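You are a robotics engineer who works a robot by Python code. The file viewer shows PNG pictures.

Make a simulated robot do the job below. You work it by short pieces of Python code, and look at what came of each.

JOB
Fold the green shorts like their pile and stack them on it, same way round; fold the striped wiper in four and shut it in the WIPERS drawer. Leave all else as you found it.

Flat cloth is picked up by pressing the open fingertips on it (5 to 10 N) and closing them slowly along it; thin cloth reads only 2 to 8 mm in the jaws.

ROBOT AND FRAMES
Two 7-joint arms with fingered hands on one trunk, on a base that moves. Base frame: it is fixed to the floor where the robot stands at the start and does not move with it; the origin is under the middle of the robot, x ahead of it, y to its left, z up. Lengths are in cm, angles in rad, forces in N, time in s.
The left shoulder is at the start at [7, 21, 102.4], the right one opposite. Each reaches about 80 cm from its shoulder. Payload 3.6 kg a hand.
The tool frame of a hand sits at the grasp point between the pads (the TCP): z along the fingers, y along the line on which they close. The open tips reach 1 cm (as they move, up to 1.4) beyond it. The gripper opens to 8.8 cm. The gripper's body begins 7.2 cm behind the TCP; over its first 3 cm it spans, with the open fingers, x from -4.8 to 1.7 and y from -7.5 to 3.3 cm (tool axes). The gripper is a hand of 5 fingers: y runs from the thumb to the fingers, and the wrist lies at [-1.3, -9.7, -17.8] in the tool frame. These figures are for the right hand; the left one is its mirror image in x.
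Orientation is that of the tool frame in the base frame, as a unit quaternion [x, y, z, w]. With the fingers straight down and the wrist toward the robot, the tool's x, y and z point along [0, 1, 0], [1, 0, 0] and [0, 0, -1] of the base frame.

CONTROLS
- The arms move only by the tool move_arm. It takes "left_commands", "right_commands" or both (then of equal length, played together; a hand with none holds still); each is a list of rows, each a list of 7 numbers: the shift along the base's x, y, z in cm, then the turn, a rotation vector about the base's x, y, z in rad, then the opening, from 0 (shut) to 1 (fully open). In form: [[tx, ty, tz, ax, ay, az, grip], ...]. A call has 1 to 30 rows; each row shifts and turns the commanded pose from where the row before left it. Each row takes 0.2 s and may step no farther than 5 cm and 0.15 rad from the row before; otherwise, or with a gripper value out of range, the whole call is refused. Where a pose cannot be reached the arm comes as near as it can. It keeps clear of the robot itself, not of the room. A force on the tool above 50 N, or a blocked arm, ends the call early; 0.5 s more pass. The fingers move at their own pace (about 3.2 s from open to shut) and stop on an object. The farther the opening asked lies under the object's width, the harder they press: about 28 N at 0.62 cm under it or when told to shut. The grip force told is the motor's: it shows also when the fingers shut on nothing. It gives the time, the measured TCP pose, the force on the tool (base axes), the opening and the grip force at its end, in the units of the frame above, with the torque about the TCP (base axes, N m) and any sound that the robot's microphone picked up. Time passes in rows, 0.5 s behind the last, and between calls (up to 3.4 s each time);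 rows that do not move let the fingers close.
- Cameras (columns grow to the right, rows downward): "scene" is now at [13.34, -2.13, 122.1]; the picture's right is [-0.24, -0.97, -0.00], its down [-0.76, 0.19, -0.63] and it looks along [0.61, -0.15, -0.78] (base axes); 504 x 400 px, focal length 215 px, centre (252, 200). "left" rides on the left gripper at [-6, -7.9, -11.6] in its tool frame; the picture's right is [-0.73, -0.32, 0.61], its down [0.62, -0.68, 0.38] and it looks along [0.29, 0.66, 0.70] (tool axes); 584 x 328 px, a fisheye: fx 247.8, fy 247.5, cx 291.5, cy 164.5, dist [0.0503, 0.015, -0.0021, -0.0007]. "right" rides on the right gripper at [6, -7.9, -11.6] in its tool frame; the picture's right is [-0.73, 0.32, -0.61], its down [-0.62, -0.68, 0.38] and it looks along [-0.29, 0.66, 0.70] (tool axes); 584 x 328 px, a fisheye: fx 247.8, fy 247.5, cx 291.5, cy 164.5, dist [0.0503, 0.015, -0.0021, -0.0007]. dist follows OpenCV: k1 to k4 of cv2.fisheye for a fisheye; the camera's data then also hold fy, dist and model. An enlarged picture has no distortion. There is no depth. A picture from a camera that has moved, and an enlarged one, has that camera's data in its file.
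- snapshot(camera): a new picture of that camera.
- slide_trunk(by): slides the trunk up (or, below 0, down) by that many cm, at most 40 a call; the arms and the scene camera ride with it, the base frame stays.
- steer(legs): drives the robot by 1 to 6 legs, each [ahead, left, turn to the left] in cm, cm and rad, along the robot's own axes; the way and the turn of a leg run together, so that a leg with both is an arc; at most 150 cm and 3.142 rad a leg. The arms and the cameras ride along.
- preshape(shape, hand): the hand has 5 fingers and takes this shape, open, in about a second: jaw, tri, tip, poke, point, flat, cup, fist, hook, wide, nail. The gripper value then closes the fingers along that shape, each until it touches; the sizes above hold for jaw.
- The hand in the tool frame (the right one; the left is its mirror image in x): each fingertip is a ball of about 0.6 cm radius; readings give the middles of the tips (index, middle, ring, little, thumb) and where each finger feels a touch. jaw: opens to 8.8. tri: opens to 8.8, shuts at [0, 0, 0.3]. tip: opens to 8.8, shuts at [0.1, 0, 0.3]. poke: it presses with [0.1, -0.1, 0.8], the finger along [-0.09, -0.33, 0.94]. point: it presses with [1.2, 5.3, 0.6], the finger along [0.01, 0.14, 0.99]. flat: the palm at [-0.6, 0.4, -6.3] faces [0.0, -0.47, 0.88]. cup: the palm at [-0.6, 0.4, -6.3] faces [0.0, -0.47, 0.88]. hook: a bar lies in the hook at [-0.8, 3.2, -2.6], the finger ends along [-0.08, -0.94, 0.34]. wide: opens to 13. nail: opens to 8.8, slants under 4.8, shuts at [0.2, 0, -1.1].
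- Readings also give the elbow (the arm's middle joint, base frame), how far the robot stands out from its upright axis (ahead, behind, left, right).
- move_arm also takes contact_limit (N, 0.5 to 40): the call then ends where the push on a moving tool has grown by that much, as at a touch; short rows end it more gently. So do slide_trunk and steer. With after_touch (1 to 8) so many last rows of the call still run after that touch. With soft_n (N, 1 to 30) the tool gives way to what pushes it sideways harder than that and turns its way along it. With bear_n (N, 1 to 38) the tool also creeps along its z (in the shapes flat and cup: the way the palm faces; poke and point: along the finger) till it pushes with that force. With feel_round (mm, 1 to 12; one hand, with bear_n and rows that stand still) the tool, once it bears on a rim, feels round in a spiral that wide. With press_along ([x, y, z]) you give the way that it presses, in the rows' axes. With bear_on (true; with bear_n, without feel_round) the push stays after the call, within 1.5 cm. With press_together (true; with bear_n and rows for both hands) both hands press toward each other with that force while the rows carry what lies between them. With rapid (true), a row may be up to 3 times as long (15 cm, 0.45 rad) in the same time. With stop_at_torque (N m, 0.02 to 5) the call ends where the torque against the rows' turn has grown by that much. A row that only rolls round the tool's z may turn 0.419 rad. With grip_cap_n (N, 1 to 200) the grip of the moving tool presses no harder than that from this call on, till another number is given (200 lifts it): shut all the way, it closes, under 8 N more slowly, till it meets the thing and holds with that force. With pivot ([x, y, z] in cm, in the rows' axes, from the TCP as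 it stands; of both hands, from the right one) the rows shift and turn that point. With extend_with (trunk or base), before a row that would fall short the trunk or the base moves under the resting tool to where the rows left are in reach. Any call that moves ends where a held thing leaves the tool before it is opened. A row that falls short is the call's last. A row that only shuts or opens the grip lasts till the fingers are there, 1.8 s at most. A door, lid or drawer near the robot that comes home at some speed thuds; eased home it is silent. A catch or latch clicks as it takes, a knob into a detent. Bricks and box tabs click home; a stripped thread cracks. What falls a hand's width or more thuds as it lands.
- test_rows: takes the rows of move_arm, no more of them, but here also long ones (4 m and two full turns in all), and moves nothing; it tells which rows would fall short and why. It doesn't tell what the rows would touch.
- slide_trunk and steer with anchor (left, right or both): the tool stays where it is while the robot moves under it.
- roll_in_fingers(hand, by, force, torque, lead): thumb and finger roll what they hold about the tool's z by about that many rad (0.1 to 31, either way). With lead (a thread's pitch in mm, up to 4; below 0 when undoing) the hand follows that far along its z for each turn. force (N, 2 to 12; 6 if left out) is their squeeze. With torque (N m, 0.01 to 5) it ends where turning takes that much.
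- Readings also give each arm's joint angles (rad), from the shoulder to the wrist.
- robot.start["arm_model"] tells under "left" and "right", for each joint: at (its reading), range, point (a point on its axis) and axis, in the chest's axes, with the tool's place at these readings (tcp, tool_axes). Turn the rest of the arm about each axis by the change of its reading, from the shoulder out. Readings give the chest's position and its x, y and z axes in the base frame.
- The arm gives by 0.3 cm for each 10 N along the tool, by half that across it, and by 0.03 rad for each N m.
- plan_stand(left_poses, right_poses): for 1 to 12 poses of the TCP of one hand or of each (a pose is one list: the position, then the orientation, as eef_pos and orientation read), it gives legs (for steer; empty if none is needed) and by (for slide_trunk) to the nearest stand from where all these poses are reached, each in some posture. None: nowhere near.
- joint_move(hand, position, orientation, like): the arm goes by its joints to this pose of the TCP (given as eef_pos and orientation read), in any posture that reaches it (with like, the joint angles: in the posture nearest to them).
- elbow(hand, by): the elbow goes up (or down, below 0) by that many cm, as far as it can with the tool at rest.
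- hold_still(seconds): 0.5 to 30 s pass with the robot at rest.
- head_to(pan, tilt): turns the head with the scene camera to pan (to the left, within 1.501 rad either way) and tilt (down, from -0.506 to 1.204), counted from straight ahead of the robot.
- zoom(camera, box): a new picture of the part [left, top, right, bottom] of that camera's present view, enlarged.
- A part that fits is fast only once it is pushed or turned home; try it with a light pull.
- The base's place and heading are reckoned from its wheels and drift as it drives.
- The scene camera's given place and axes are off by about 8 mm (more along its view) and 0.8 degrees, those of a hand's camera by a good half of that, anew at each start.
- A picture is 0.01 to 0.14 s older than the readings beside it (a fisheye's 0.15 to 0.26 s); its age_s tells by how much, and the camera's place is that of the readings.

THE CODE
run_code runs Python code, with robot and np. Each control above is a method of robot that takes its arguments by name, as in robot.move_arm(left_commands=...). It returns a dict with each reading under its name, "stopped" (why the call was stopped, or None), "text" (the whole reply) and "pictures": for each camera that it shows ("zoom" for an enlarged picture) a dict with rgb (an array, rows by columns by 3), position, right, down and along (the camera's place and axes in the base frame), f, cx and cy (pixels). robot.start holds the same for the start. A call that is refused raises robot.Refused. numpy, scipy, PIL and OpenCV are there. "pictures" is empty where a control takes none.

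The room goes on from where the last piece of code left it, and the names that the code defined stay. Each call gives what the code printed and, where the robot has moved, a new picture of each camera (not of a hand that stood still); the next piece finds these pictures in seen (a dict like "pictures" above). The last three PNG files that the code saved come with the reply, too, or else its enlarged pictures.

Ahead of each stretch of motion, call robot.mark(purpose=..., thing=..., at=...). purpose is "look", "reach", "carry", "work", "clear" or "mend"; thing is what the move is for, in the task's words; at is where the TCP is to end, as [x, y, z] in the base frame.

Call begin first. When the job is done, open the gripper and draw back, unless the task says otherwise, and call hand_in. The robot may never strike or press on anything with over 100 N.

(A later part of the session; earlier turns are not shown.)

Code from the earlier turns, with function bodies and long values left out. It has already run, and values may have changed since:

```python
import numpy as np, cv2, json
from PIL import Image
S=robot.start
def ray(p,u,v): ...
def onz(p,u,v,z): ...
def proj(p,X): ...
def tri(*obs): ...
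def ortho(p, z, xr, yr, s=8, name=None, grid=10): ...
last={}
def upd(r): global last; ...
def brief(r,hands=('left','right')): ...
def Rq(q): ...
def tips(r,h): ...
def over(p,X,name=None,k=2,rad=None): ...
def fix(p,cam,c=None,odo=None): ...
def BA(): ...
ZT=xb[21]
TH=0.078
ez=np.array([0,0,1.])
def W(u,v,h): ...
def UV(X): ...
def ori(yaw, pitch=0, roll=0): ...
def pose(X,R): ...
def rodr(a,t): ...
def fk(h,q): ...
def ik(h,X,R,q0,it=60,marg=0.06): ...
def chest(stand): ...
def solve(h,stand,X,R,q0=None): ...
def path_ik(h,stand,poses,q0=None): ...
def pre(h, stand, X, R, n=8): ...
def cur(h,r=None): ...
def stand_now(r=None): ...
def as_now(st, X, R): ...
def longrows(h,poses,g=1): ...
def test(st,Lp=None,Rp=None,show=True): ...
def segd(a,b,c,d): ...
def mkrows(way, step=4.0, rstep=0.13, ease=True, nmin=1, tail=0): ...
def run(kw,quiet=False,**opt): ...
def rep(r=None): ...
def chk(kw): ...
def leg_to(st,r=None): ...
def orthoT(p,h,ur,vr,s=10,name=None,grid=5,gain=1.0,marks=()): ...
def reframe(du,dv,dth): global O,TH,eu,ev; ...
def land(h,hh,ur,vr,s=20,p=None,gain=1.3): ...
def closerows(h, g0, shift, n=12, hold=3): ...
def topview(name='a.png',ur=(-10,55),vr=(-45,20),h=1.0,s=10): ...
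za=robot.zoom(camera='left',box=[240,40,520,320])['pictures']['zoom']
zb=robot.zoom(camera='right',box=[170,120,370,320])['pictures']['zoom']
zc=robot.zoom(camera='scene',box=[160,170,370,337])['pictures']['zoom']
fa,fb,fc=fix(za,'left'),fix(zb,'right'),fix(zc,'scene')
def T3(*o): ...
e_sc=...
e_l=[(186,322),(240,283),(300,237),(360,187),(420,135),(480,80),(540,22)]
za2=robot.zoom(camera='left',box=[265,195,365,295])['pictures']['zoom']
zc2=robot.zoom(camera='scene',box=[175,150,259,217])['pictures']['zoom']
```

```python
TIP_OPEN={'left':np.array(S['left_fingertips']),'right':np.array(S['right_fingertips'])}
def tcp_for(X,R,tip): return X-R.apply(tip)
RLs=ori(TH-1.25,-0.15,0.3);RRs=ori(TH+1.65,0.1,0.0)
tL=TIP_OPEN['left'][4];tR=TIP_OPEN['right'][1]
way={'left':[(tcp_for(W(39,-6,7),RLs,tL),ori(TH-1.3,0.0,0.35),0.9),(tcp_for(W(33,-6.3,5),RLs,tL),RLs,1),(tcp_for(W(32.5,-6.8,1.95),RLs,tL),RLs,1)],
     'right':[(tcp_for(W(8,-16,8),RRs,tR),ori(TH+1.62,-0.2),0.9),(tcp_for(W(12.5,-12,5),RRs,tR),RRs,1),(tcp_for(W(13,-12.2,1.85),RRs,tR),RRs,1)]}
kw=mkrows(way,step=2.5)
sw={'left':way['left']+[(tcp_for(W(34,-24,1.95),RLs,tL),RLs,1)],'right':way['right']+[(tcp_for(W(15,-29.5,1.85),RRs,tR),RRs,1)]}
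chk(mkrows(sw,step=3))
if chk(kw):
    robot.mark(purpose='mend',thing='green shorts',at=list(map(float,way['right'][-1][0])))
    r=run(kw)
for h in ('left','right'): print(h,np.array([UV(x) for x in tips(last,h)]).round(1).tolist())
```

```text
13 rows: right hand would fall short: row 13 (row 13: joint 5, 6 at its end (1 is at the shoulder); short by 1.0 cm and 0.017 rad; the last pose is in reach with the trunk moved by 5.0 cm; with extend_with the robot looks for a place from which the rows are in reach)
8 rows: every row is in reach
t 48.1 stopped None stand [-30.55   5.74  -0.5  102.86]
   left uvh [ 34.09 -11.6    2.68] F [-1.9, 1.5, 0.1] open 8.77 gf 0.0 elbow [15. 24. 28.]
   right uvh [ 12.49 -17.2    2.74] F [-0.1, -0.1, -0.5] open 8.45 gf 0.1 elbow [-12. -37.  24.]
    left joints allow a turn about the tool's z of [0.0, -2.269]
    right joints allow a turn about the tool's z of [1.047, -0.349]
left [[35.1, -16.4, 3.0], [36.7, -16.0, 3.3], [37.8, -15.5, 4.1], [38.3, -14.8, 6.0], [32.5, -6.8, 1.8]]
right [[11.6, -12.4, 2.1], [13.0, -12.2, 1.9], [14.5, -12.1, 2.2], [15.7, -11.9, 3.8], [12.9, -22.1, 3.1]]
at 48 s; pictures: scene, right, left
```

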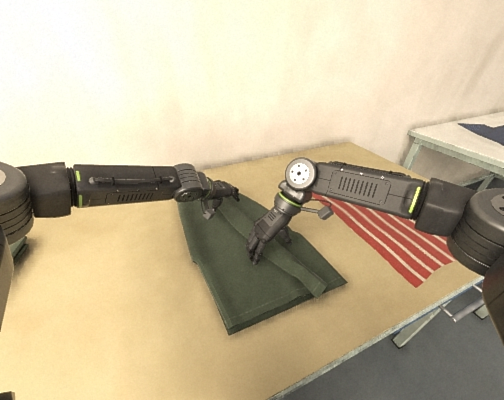

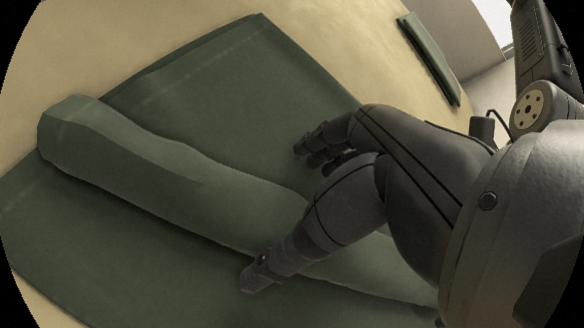

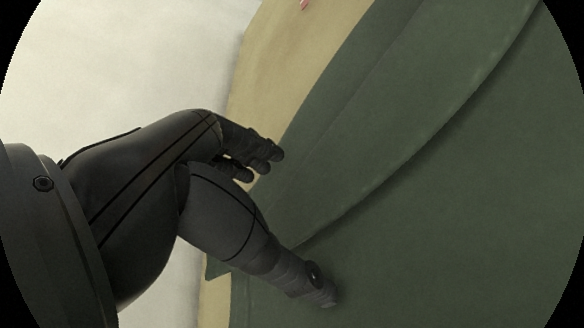

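```python
way={'left':[(tcp_for(W(33.3,-15.5,2.0),RLs,tL),RLs,1)],'right':[(tcp_for(W(14,-21,1.75),RRs,tR),RRs,1)]}
kw=mkrows(way,step=1.5)
if chk(kw):
    robot.mark(purpose='mend',thing='green shorts',at=list(map(float,way['right'][-1][0])))
    r=run(kw)
```

```text
7 rows: every row is in reach
t 50.2 stopped None stand [-30.55   5.74  -0.5  102.83]
   left uvh [ 34.84 -20.28   2.85] F [-2.0, 1.8, 0.0] open 8.77 gf 0.1 elbow [15. 16. 27.]
   right uvh [ 13.46 -26.05   2.61] F [-0.3, 0.6, 0.1] open 8.48 gf 0.1 elbow [-14. -38.  25.]
    left joints allow a turn about the tool's z of [0.0, 0.0]
    right joints allow a turn about the tool's z of [1.222, -0.175]
at 50 s; pictures: scene, right, left
```

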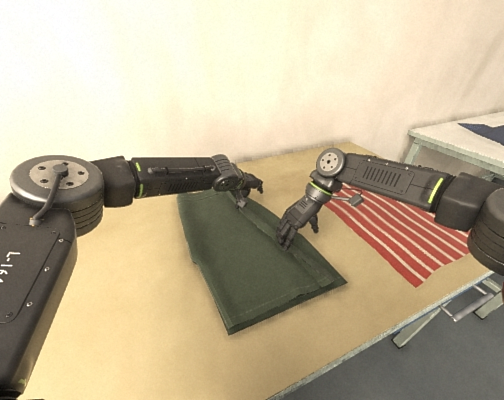

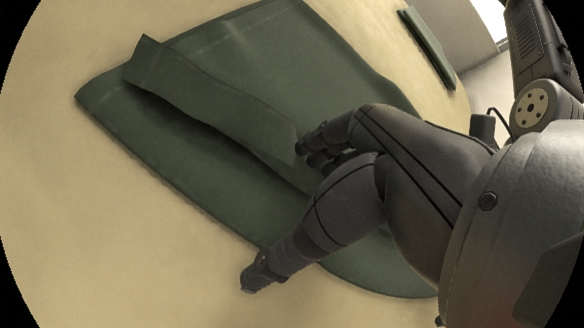

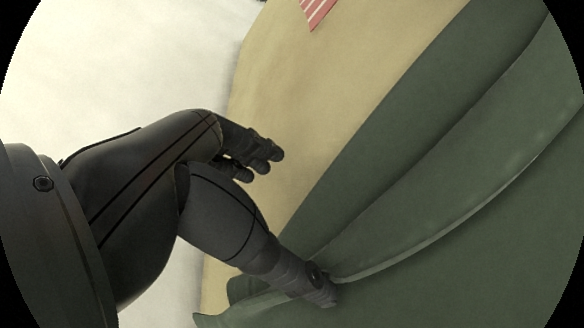

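```python
way={'left':[(tcp_for(W(34,-23.5,2.1),RLs,tL),RLs,1)],'right':[(tcp_for(W(15,-29,1.9),ori(TH+1.65,0.0),tR),ori(TH+1.65,0.0),1)]}
kw=mkrows(way,step=1.6)
if chk(kw):
    robot.mark(purpose='mend',thing='green shorts',at=list(map(float,way['right'][-1][0])))
    r=run(kw)
    _=topview()
```

```text
7 rows: right hand would fall short: row 6 (row 6: joint 5, 6 at its end (1 is at the shoulder); short by 1.5 cm and 0.017 rad; no clear posture reaches the last pose from here; it does with the base 10.0 cm ahead and 0.0 to the left; it does with the tool turned by [-0.262, -0.035, 0.0] rad about the base axes; with extend_with the robot looks for a place from which the rows are in reach)
at 50 s; pictures: scene
```

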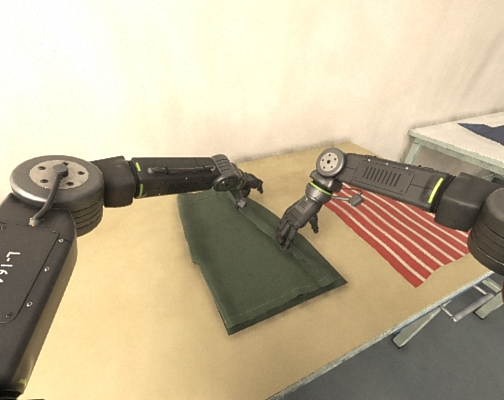

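```python
s=stand_now()
robot.mark(purpose='mend',thing='green shorts',at=list(map(float,W(14.2,-34.5,2.6))))
r=upd(robot.steer(legs=[leg_to((s[0]+0.8,s[1]-8.5,s[2]))]));rep()
_=topview()
```

```text
t 52.0 stopped None stand [-29.91  -2.39  -0.5  102.83]
   left uvh [ 35.7  -28.59   2.84] F [-1.7, 1.3, -0.3] open 8.77 gf 0.1 elbow [16.  8. 27.]
   right uvh [ 14.32 -34.35   2.61] F [-0.3, -0.6, -0.3] open 8.54 gf 0.0 elbow [-13. -46.  25.]
at 52 s; pictures: scene, right, left, a.png
```

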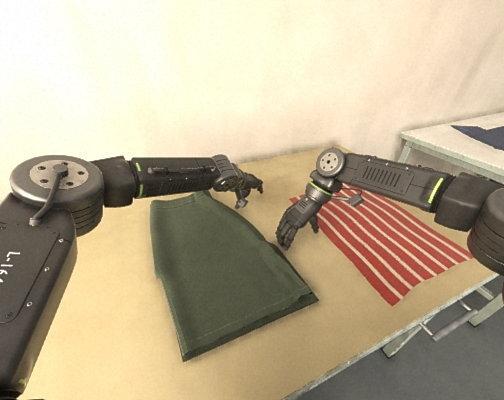

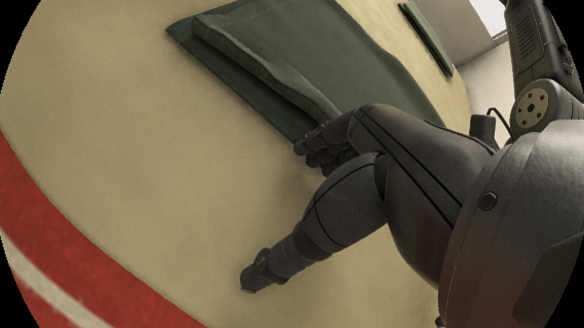

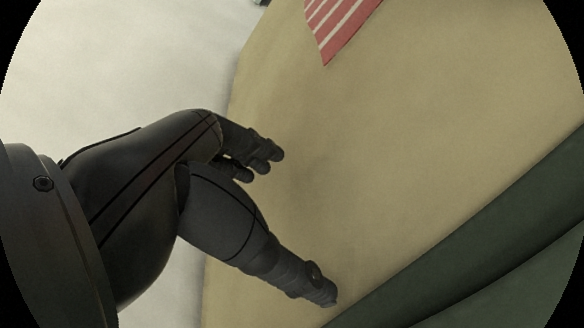

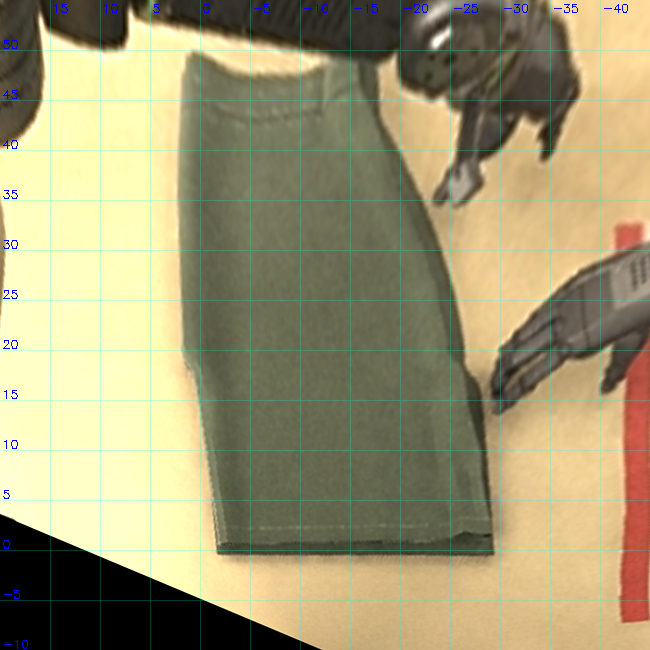

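```python
zb=robot.zoom(camera='right',box=[150,0,360,170])['pictures']['zoom']
zc=robot.zoom(camera='scene',box=[130,180,350,370])['pictures']['zoom']
Image.fromarray(np.clip(zb['rgb']*2.0,0,255).astype(np.uint8)).save('a.png')
Image.fromarray(cv2.resize(np.clip(zc['rgb']*1.5,0,255).astype(np.uint8),None,fx=2,fy=2,interpolation=cv2.INTER_CUBIC)).save('b.png')
```

```text
at 52 s; pictures: a.png, b.png
```

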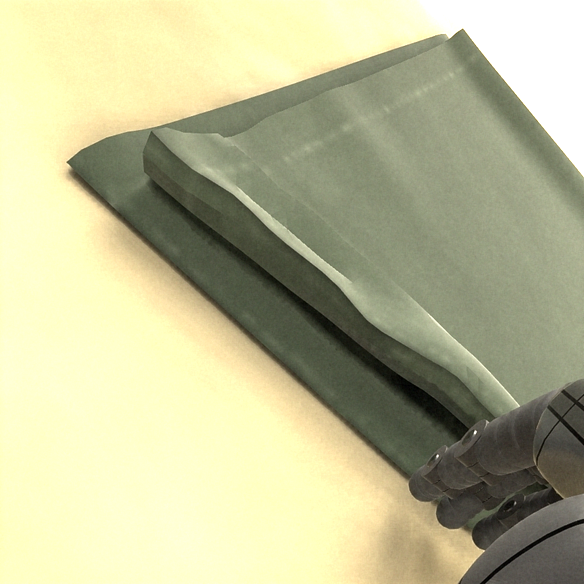

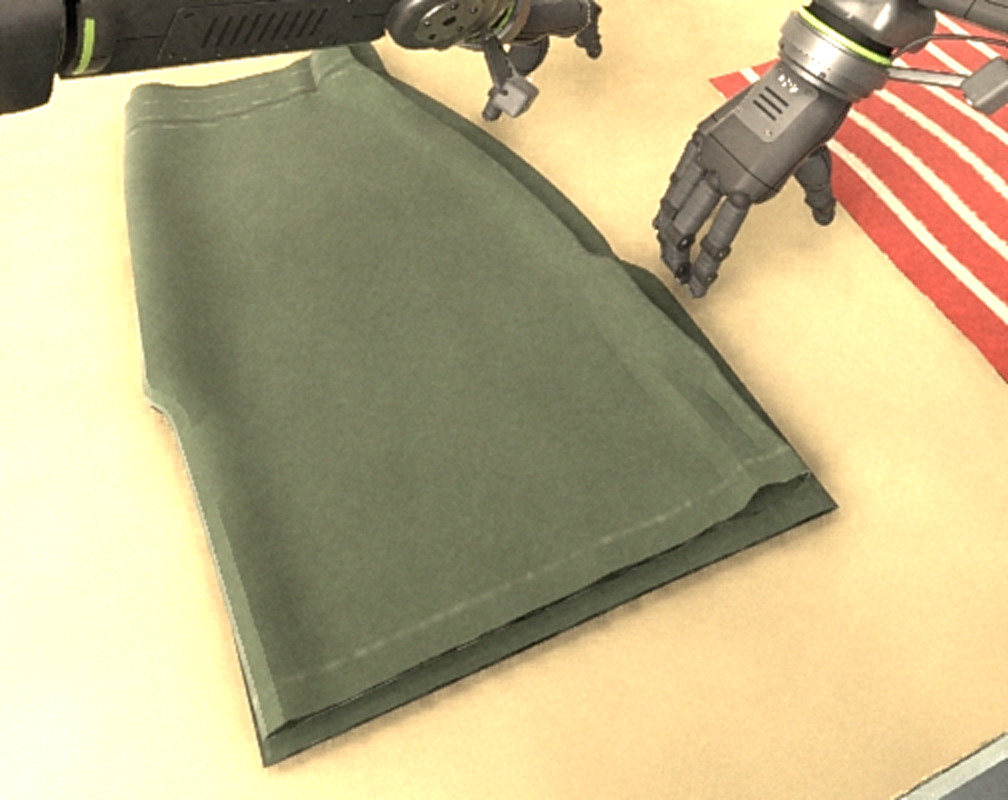

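```python
PO=np.array([76.5,76.7,ZT]);PA=1.548
pa=np.array([np.cos(PA),np.sin(PA),0]);pc=np.array([np.sin(PA),-np.cos(PA),0])
def PW(a,c,h): return PO+a*pa+c*pc+h*ez
print(UV(PW(0,0,0)),UV(PW(26,23,0)))
import itertools,time
t0=time.time();res=[]
def best(h,st,poses):
    out=path_ik(h,st,pre(h,st,*poses[0],n=5)+poses)[5:]
    return max(o[1] for o in out),out
AH=[(25,28),(14,17),(3.5,5.5)]
for u in (-26,-30):
  for v in (36,44,52):
    for hd in (0.3,0.55,0.8):
      for zc in (108,116):
        st=(u,v,hd,zc);line=f'{st} '
        for dy,rl,pt in ((-0.5,-0.3,0),(-0.25,-0.4,0),(-0.4,-0.4,-0.3)):
            e,_=best('left',st,[(PW(a,4.2,hh),ori(PA+dy,pt*i/2,rl)) for i,(a,hh) in enumerate(AH)]);line+=f' L{e:4.1f}'
        for dy,rl,pt in ((0,0,-0.6),(-0.25,-0.3,-0.6)):
            e,_=best('right',st,[(PW(a,23.1,hh),ori(PA+dy,pt*(i+1)/3,rl)) for i,(a,hh) in enumerate(AH)]);line+=f' R{e:4.1f}'
        print(line)
print(time.time()-t0)
```

```text
[15.53260808 43.78551139  0.        ] [40.53192464 67.86940998  0.        ]
(-26, 36, 0.3, 108)  L 0.0 L 1.6 L 5.4 R 7.0 R 3.0
(-26, 36, 0.3, 116)  L 0.0 L 3.5 L 4.5 R 4.7 R 0.2
(-26, 36, 0.55, 108)  L 0.0 L 0.0 L 4.6 R 2.0 R 0.0
(-26, 36, 0.55, 116)  L 0.0 L 0.0 L 4.2 R 0.2 R 0.0
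(-26, 36, 0.8, 108)  L 3.1 L 3.1 L 7.4 R 0.0 R 0.0
(-26, 36, 0.8, 116)  L 2.7 L 5.2 L 6.8 R 0.0 R 0.0
(-26, 44, 0.3, 108)  L 0.0 L 4.6 L 5.9 R 2.9 R 0.0
(-26, 44, 0.3, 116)  L 0.0 L 2.4 L 5.2 R 1.1 R 0.0
(-26, 44, 0.55, 108)  L 3.3 L 3.3 L 8.4 R 0.0 R 0.0
(-26, 44, 0.55, 116)  L 2.9 L 5.9 L 7.9 R 0.0 R 0.0
(-26, 44, 0.8, 108)  L 6.0 L 9.2 L11.7 R 3.9 R 0.0
(-26, 44, 0.8, 116)  L 8.8 L 8.5 L 8.8 R 0.0 R 0.0
(-26, 52, 0.3, 108)  L 3.2 L 6.8 L 8.7 R 0.2 R 0.0
(-26, 52, 0.3, 116)  L 2.9 L 6.6 L 8.3 R 0.0 R 0.0
(-26, 52, 0.55, 108)  L 6.6 L10.0 L13.0 R 0.0 R 1.7
(-26, 52, 0.55, 116)  L 6.0 L 9.4 L 7.9 R 0.0 R 0.0
(-26, 52, 0.8, 108)  L11.8 L12.1 L11.7 R 0.0 R 0.0
(-26, 52, 0.8, 116)  L11.0 L10.9 L11.4 R 4.0 R 0.0
(-30, 36, 0.3, 108)  L 0.0 L 0.0 L 1.8 R 9.5 R 4.7
(-30, 36, 0.3, 116)  L 0.0 L 0.9 L 4.3 R 7.3 R 3.4
(-30, 36, 0.55, 108)  L 0.0 L 0.0 L 4.3 R 5.6 R 0.0
(-30, 36, 0.55, 116)  L 0.0 L 0.0 L 4.0 R 2.6 R 0.0
(-30, 36, 0.8, 108)  L 4.7 L 4.9 L 6.8 R 0.4 R 0.0
(-30, 36, 0.8, 116)  L 4.7 L 4.7 L 6.3 R 0.0 R 0.0
(-30, 44, 0.3, 108)  L 0.0 L 3.0 L 4.4 R 6.4 R 0.7
(-30, 44, 0.3, 116)  L 0.0 L 2.1 L 4.9 R 3.9 R 0.0
(-30, 44, 0.55, 108)  L 3.1 L 5.7 L 7.7 R 1.6 R 0.0
(-30, 44, 0.55, 116)  L 2.8 L 5.5 L 7.3 R 0.0 R 0.0
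(-30, 44, 0.8, 108)  L 8.0 L 8.2 L10.7 R 0.0 R 0.0
(-30, 44, 0.8, 116)  L 8.6 L 8.5 L 8.7 R 0.0 R 0.0
(-30, 52, 0.3, 108)  L 3.0 L 5.8 L 8.1 R 2.8 R 0.0
(-30, 52, 0.3, 116)  L 2.8 L 5.7 L 7.8 R 2.2 R 0.0
(-30, 52, 0.55, 108)  L 9.2 L 9.1 L12.0 R 0.0 R 0.0
(-30, 52, 0.55, 116)  L 9.3 L 8.8 L10.4 R 0.0 R 0.0
(-30, 52, 0.8, 108)  L16.6 L14.6 L12.5 R 3.6 R 0.0
(-30, 52, 0.8, 116)  L13.6 L13.4 L11.2 R 0.0 R 4.5
4.009599208831787
at 52 s; pictures: none, as the robot has not moved
```

```python
robot.mark(purpose='reach',thing='green shorts',at=list(map(float,W(19.5,-16,12.6))))
r=upd(robot.slide_trunk(by=10))
r=upd(robot.steer(legs=[leg_to((-34,-11,0.05))]));rep()
_=topview(vr=(-45,20))
```

```text
t 55.8 stopped None stand [-34.34 -10.94   0.04 112.74]
   left uvh [35.88  0.55 12.79] F [-2.1, 1.1, -0.1] open 8.77 gf 0.1 elbow [ 0. 22. 37.]
   right uvh [ 20.49 -15.38  12.55] F [-0.8, -0.2, -0.3] open 8.54 gf 0.0 elbow [  3. -40.  35.]
at 56 s; pictures: scene, right, left, a.png
```

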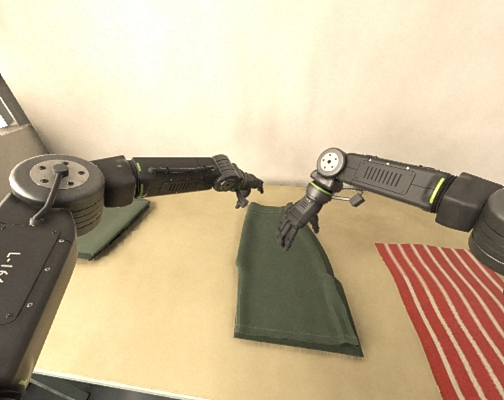

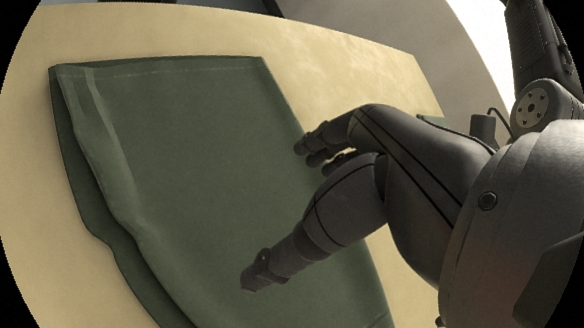

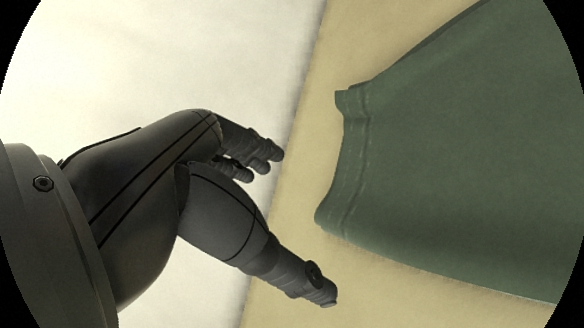

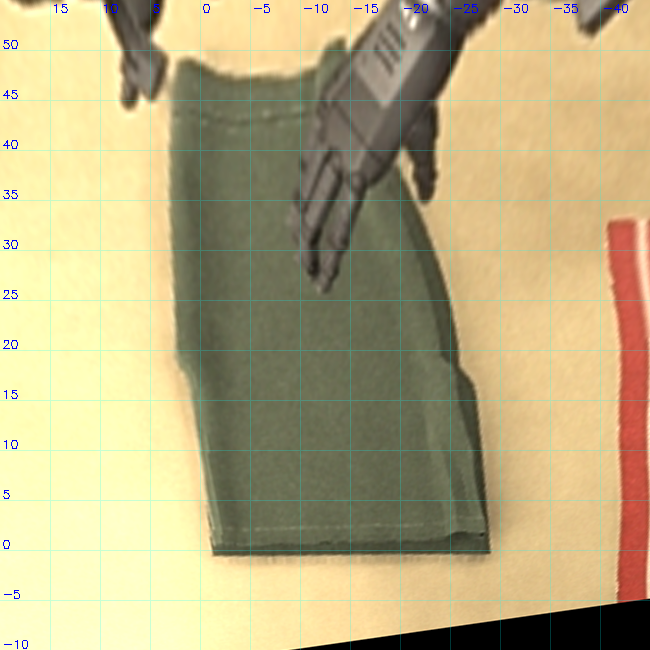

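```python
RL2=ori(TH-0.15,0,-0.05);RR2=ori(TH+0.05,0,0)
way={'left':[(W(27,0,10),ori(TH-0.4,-0.05,0.1),1),(W(21,-1.6,6.5),RL2,1),(W(20.7,-2.0,3.5),RL2,1)],
     'right':[(W(20.5,-20,10.5),ori(TH+1.0),1),(W(20.7,-21,6.5),ori(TH+0.15),1),(W(20.7,-20.8,3.3),RR2,1)]}
kw=mkrows(way,step=3,rstep=0.135)
if chk(kw):
    robot.mark(purpose='reach',thing='green shorts',at=list(map(float,W(20.7,-20.8,3.3))))
    r=run(kw)
    Image.fromarray(np.hstack([land('left',1.3,(8,33),(-15,10),p=robot.snapshot(camera='left')['pictures']['left']),land('right',1.3,(8,33),(-33,-8),p=robot.snapshot(camera='right')['pictures']['right'])])).save('a.png')
```

```text
18 rows: every row is in reach
t 59.9 stopped None stand [-34.34 -10.95   0.04 112.74]
   left uvh [20.59 -2.05  3.52] F [0.0, -0.6, 0.1] open 8.77 gf 0.1 elbow [-1. 25. 34.]
   right uvh [ 20.58 -20.83   3.29] F [-0.4, 0.0, 0.2] open 8.54 gf 0.1 elbow [  0. -47.  34.]
    left joints allow a turn about the tool's z of [0.524, -1.745]
    right joints allow a turn about the tool's z of [1.745, -0.698]
at 60 s; pictures: scene, right, left, a.png
```

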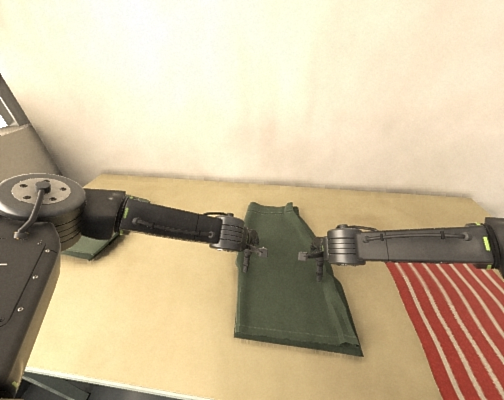

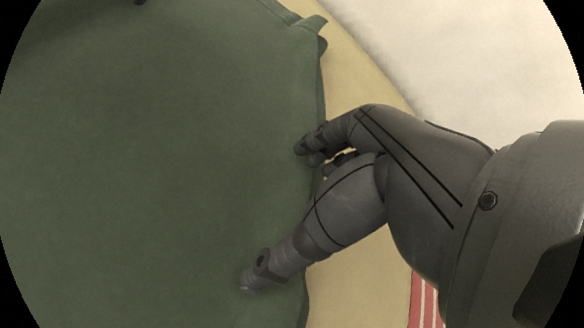

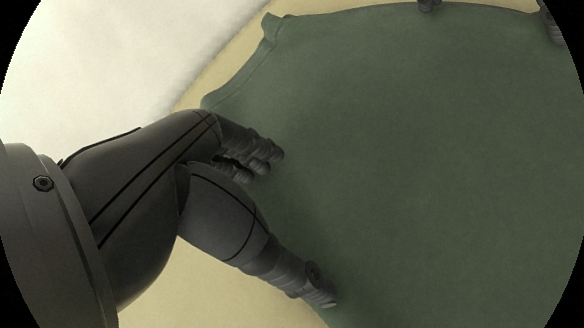

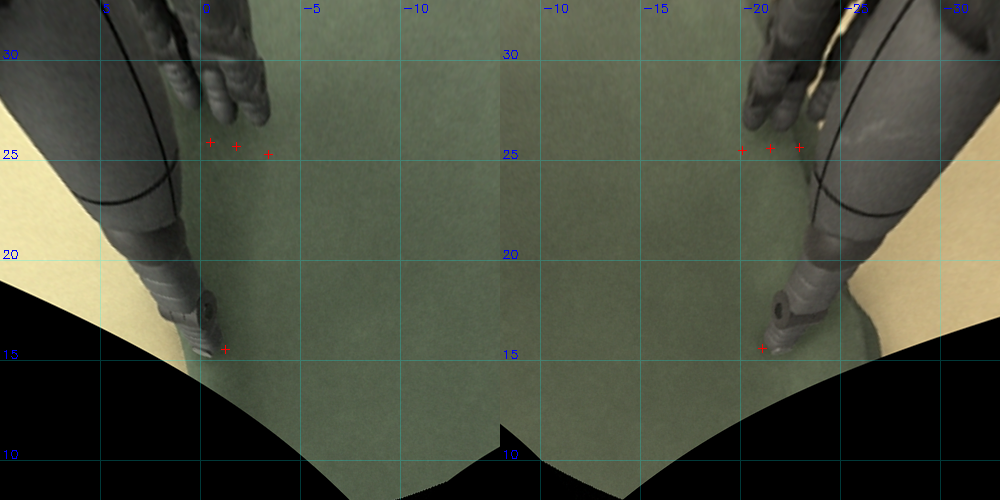

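```python
def balance(h):
    X,R=cur(h);F=np.array(last[h+'_force']);T=np.array(last[h+'_wrist_torque'])
    Ft=R.inv().apply(F);Tt=R.inv().apply(T)
    print(h,'F tool',Ft.round(1),'T tool',Tt.round(3),'centre of pressure along y (cm)',round(100*Tt[0]/Ft[2],1) if abs(Ft[2])>1 else None,'along x',round(-100*Tt[1]/Ft[2],1) if abs(Ft[2])>1 else None)
def pressrows(h,pitch,g,n=9,down=0.7):
    ax=cur(h)[1].as_matrix()[:,0]
    return [[0,0,-down,*map(float,ax*pitch),g]]+[[0,0,0,0,0,0,g]]*n
robot.mark(purpose='work',thing='green shorts',at=list(map(float,W(20.7,-20.8,1.8))))
r=run(dict(left_commands=pressrows('left',-0.02,1.0),right_commands=pressrows('right',-0.02,1.0)),bear_n=8)
balance('left');balance('right')
```

```text
t 62.4 stopped None stand [-34.34 -10.95   0.04 112.75]
   left uvh [20.58 -2.12  1.51] F [-1.0, 1.9, 8.9] open 8.8 gf 0.0 elbow [-0. 25. 32.]
   right uvh [ 20.63 -20.82   1.53] F [-0.1, -0.9, 8.3] open 8.1 gf 0.1 elbow [  1. -47.  33.]
    left_mean force [-0.27, 0.7, 4.41]
    right_mean force [0.15, -0.61, 4.95]
    left joints allow a turn about the tool's z of [0.524, -1.92]
    right joints allow a turn about the tool's z of [1.745, -0.698]
left F tool [ 1.4 -1.  -9. ] T tool [-0.103  0.1   -0.023] centre of pressure along y (cm) 1.1 along x 1.1
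right F tool [-0.9 -0.  -8.3] T tool [-0.047 -0.035 -0.031] centre of pressure along y (cm) 0.6 along x -0.4
at 63 s; pictures: scene, right, left
```

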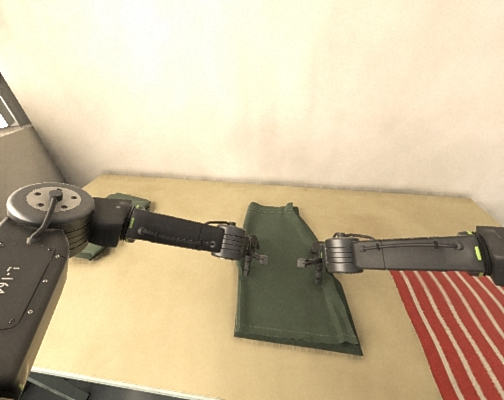

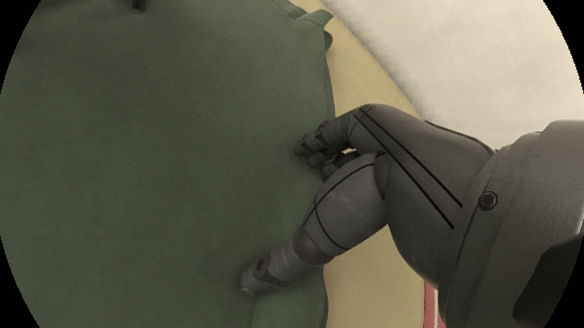

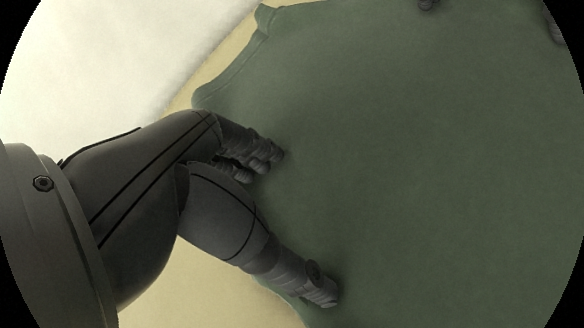

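```python
robot.mark(purpose='work',thing='green shorts',at=list(map(float,W(20.7,-20.8,1.6))))
r=run(dict(left_commands=closerows('left',1.0,0,n=19,hold=3),right_commands=closerows('right',1.0,0,n=19,hold=3)),bear_n=8)
print(r['left_fingertips'],r['right_fingertips'])
za=robot.zoom(camera='left',box=[180,90,420,328])['pictures']['zoom']
zb=robot.zoom(camera='right',box=[164,90,404,328])['pictures']['zoom']
Image.fromarray(np.clip(np.hstack([za['rgb'],zb['rgb']]).astype(float)*1.6,0,255).astype(np.uint8)).save('b.png')
_=topview()
```

```text
t 78.0 stopped None stand [-34.34 -10.94   0.04 112.74]
   left uvh [20.58 -2.22  1.56] F [0.3, -0.6, 8.4] open 0.8 gf 28.3 elbow [-1. 25. 32.]
   right uvh [ 20.66 -20.72   1.64] F [0.1, -0.5, 8.3] open 1.02 gf 28.1 elbow [  1. -47.  33.]
    left_mean force [0.18, -0.71, 7.8]
    right_mean force [0.58, 0.24, 7.81]
    left joints allow a turn about the tool's z of [0.524, -1.92]
    right joints allow a turn about the tool's z of [1.745, -0.698]
[[-0.44, 1.09, 0.26], [0.9, 1.07, 0.24], [2.25, 0.86, 0.15], [3.55, 0.82, -1.02], [-0.08, -0.31, -0.02]] [[0.22, 1.34, 0.26], [-0.94, 1.33, 0.23], [-2.27, 1.08, 0.1], [-3.44, 0.98, -1.02], [0.35, -0.16, 0.02]]
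at 79 s; pictures: scene, right, left, b.png, a.png
```

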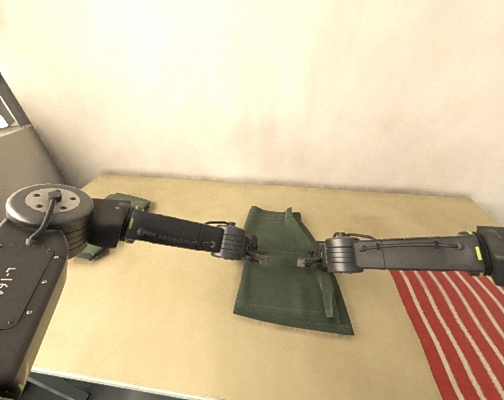

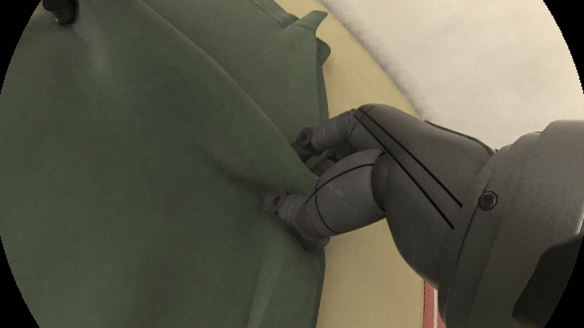

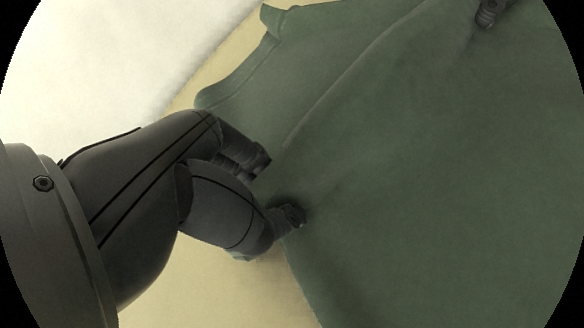

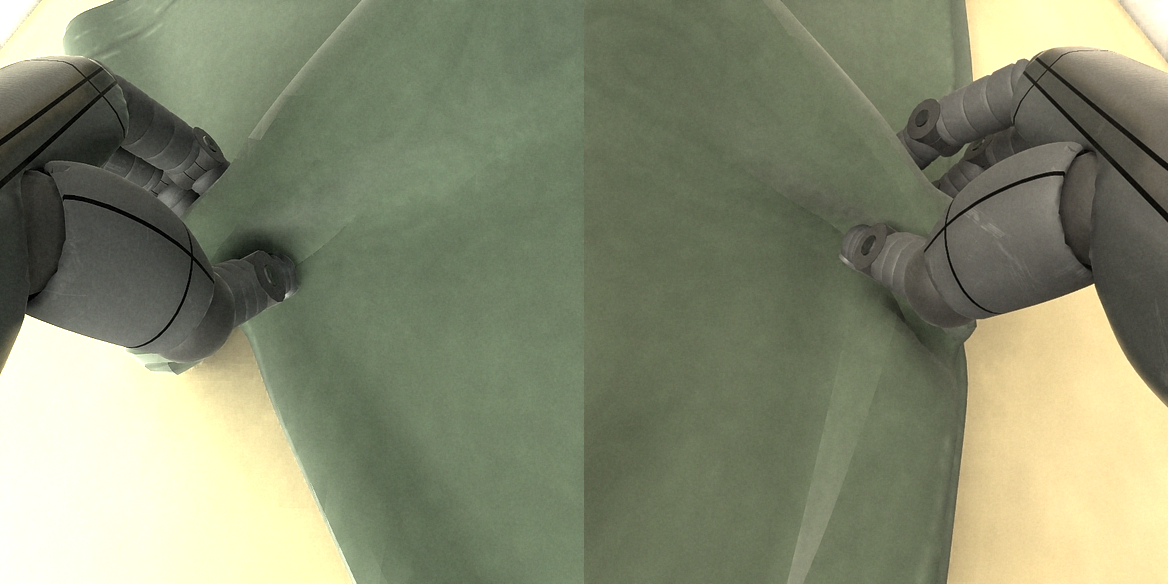

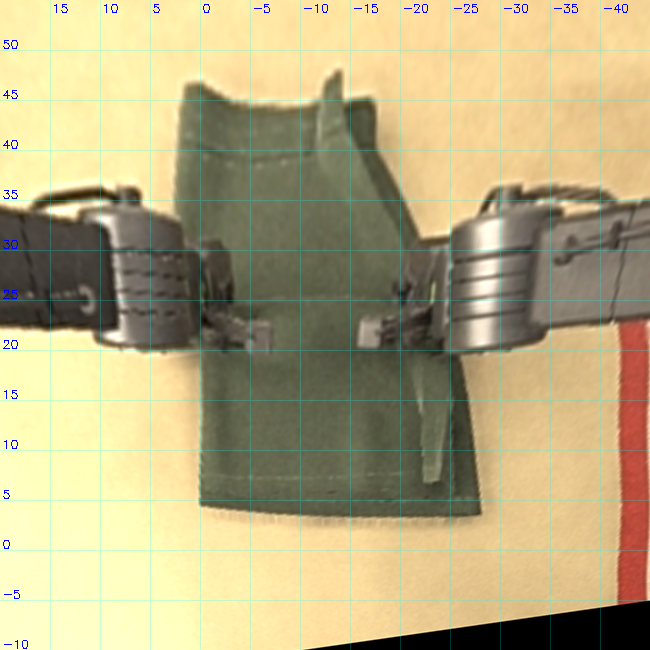

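```python
zc=robot.zoom(camera='scene',box=[270,255,375,345])['pictures']['zoom']
zd=robot.zoom(camera='scene',box=[240,190,324,257])['pictures']['zoom']
ze=robot.zoom(camera='right',box=[250,0,350,100])['pictures']['zoom']
zf=robot.zoom(camera='left',box=[190,0,320,120])['pictures']['zoom']
def big(p,k=1,g=1.6,size=None):
    im=np.clip(p['rgb'].astype(float)*g,0,255).astype(np.uint8)
    return cv2.resize(im,size or None,fx=k,fy=k,interpolation=cv2.INTER_CUBIC)
Image.fromarray(np.vstack([np.hstack([big(zc,size=(600,500)),big(zd,size=(600,500))]),np.hstack([big(ze,size=(600,600)),big(zf,size=(600,600),g=1.3)])])).save('a.png')
```

```text
at 79 s; pictures: a.png
```

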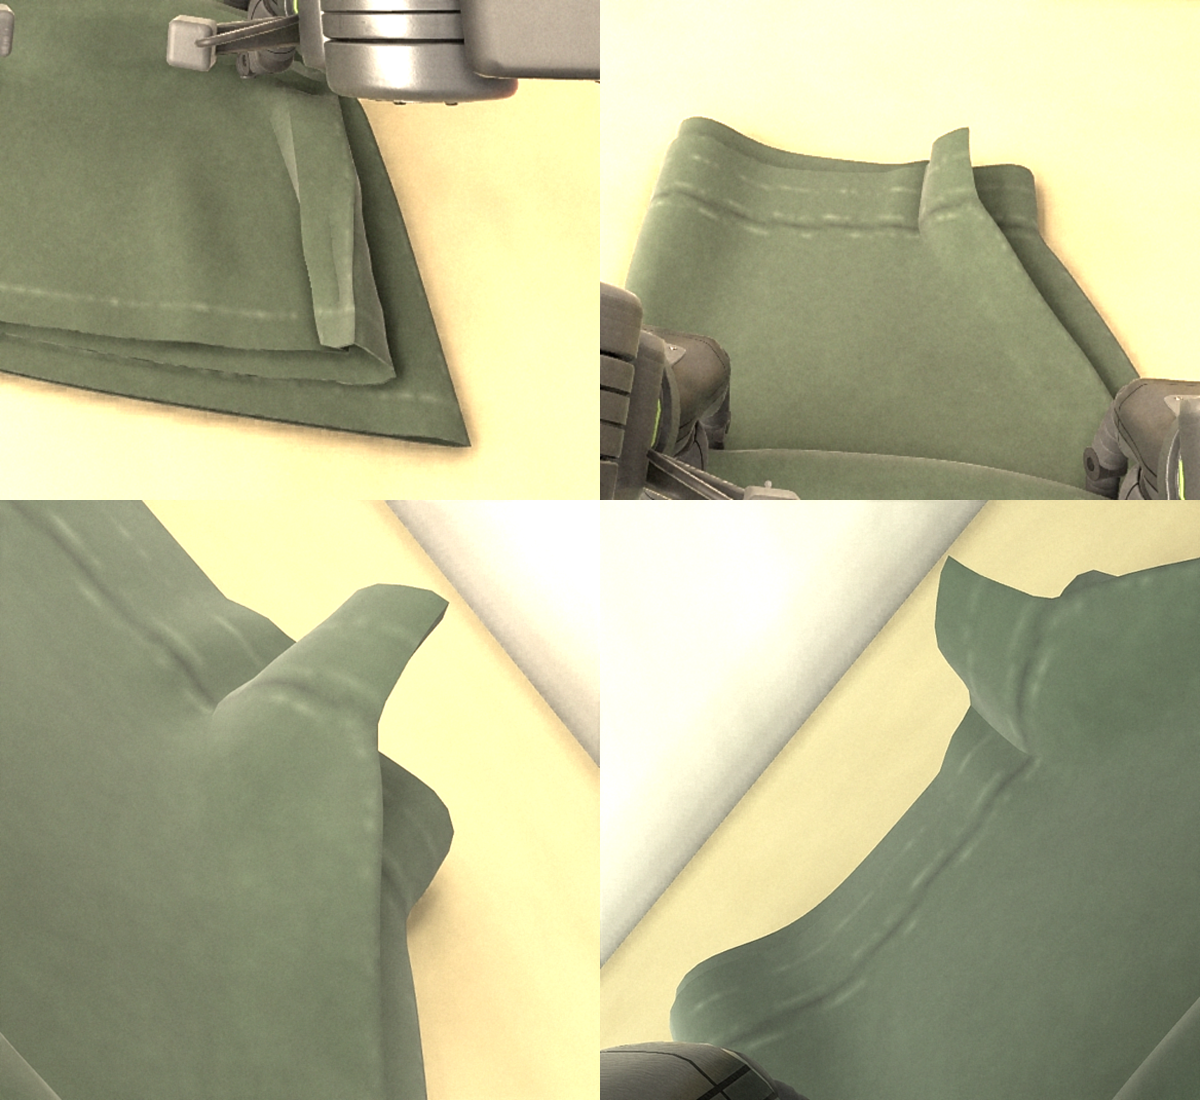

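```python
way={'left':[(W(20.7,-2.0,8),ori(TH-0.15,0,-0.05),0),(W(20.7,-1.9,17),ori(TH-0.15,0,-0.05),0)],
     'right':[(W(20.7,-20.8,8),ori(TH+0.05),0),(W(20.7,-20.9,17),ori(TH+0.05),0)]}
kw=mkrows(way,step=1.8)
if chk(kw):
    robot.mark(purpose='work',thing='green shorts',at=list(map(float,W(20.7,-20.9,17))))
    r=run(kw)
```

```text
10 rows: every row is in reach
t 81.2 stopped None stand [-34.34 -10.95   0.04 112.71]
   left uvh [20.69 -1.94 16.58] F [0.1, -4.3, -0.9] open 0.7 gf 28.0 elbow [-3. 27. 41.]
   right uvh [ 20.66 -20.95  16.64] F [-0.3, 4.2, -1.2] open 0.7 gf 28.2 elbow [ -2. -48.  41.]
    left joints allow a turn about the tool's z of [1.92, -1.571]
    right joints allow a turn about the tool's z of [1.396, -1.92]
at 81 s; pictures: scene, right, left
```

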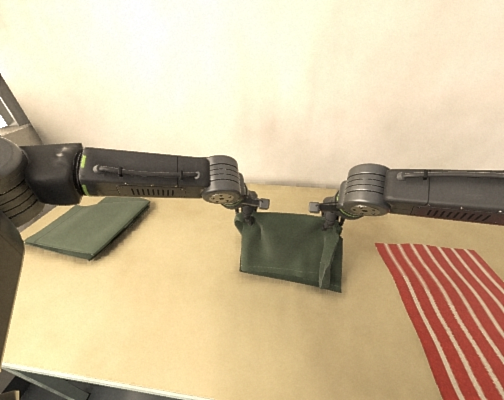

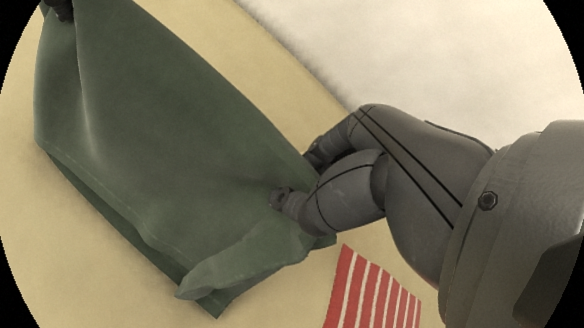

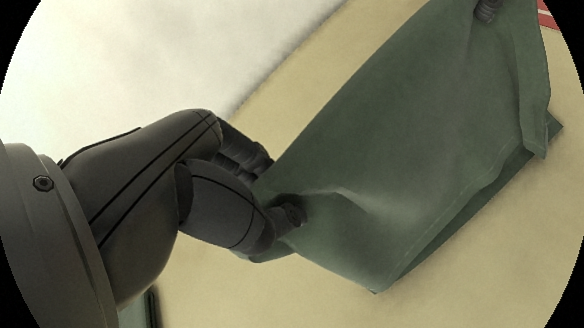

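```python
s6,L6,R6=fix(seen['scene'],'scene'),fix(seen['left'],'left'),fix(seen['right'],'right')
print('bottom leg outer hem',T3((s6,341,293),(R6,217,318),(L6,563,126)))
print('top leg outer hem',T3((R6,176,297),(L6,543,158)))
print('inner hem',T3((s6,239,271),(R6,35,141),(L6,376,293)))
zc=robot.zoom(camera='scene',box=[225,195,355,300])['pictures']['zoom']
Image.fromarray(big(zc,2)).save('a.png')
print('pile',[UV(onz(s6,u,v,ZT+hh)).round(1) for u,v,hh in ((149,201,2.7),(89,254,3.1),(26,241,2.4),(68,212,2.7))])
zp2=robot.zoom(camera='scene',box=[15,175,165,294])['pictures']['zoom']
orthoT(fix(zp2,'scene'),2.8,(8,52),(35,78),s=16,name='b.png',gain=1.2);
```

```text
bottom leg outer hem (array([ 13.8, -27.1,   0.7]), [0.07, 0.17, 0.14])
top leg outer hem (array([ 13.6, -21.8,   1.5]), [0.03, 0.03])
inner hem (array([16.4,  0.6,  0.4]), [0.33, 0.38, 0.09])
pile [array([41.8, 42. ,  2.7]), array([14.5, 45.8,  3.1]), array([16.9, 70.7,  2.4]), array([31.4, 68.6,  2.7])]
at 81 s; pictures: a.png, b.png
```

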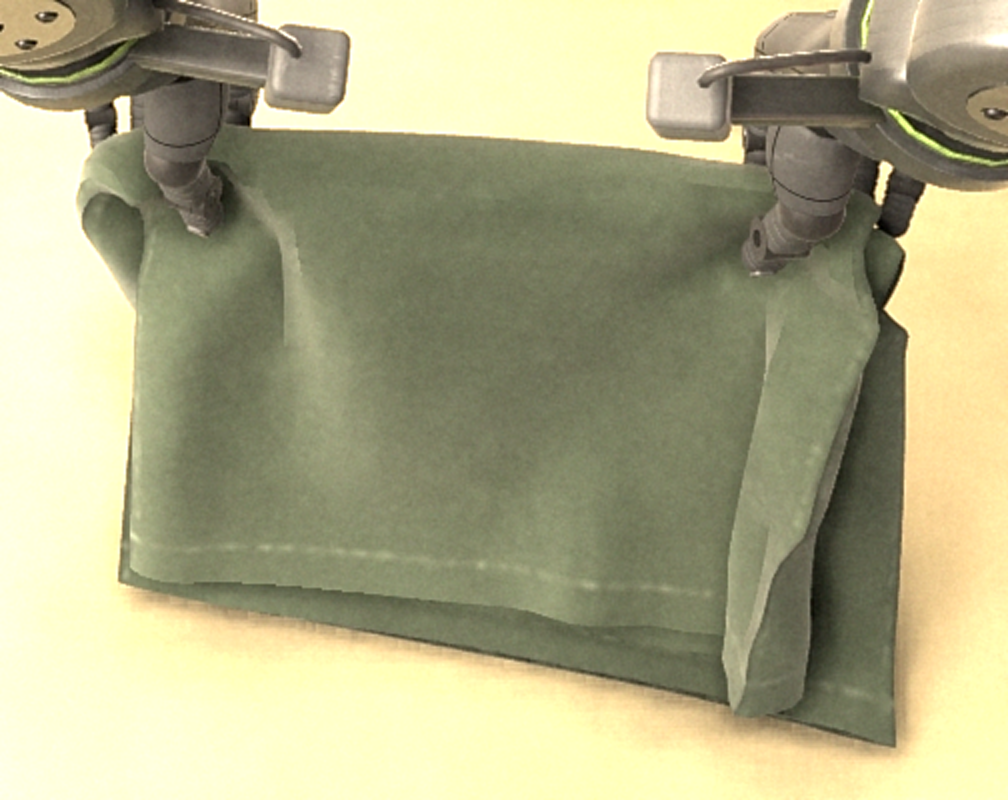

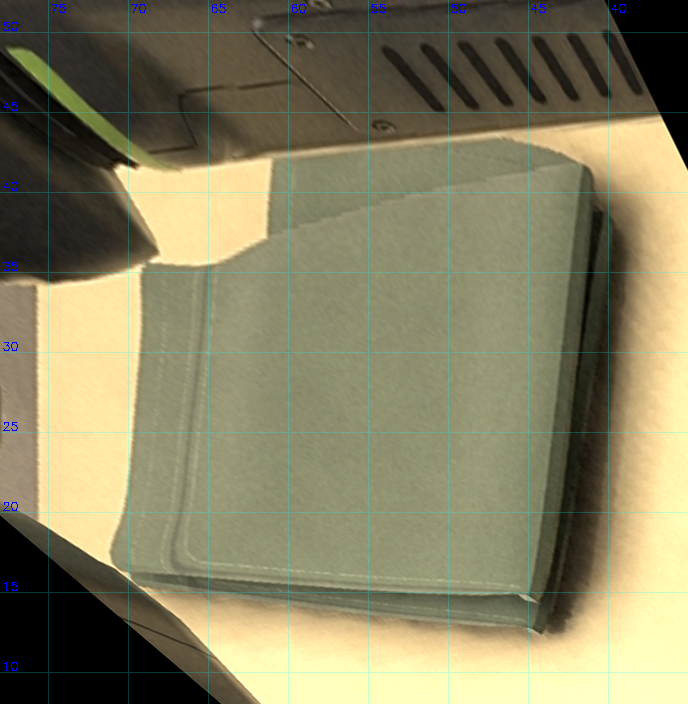

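```python
way={'left':[(W(22,-2.1,24),ori(TH-0.15,0,-0.05),0),(W(24,-2.1,31),ori(TH-0.15,0,-0.05),0)],
     'right':[(W(22,-20.6,24),ori(TH+0.05),0),(W(24,-20.6,31),ori(TH+0.05),0)]}
kw=mkrows(way,step=2.2,tail=1)
if chk(kw):
    robot.mark(purpose='carry',thing='green shorts',at=list(map(float,W(24,-20.6,31))))
    r=run(kw)
    zc=robot.zoom(camera='scene',box=[210,110,380,290])['pictures']['zoom']
    Image.fromarray(big(zc,2)).save('a.png')
```

```text
9 rows: every row is in reach
t 83.5 stopped None stand [-34.34 -10.95   0.04 112.73]
   left uvh [24.06 -1.99 30.98] F [-0.3, -1.8, -1.5] open 0.7 gf 28.1 elbow [-4. 24. 46.]
   right uvh [ 24.05 -20.65  30.92] F [-0.4, 2.0, -1.3] open 0.67 gf 28.4 elbow [ -4. -45.  47.]
    left joints allow a turn about the tool's z of [1.396, -1.222]
    right joints allow a turn about the tool's z of [1.047, -1.571]
at 84 s; pictures: scene, right, left, a.png
```

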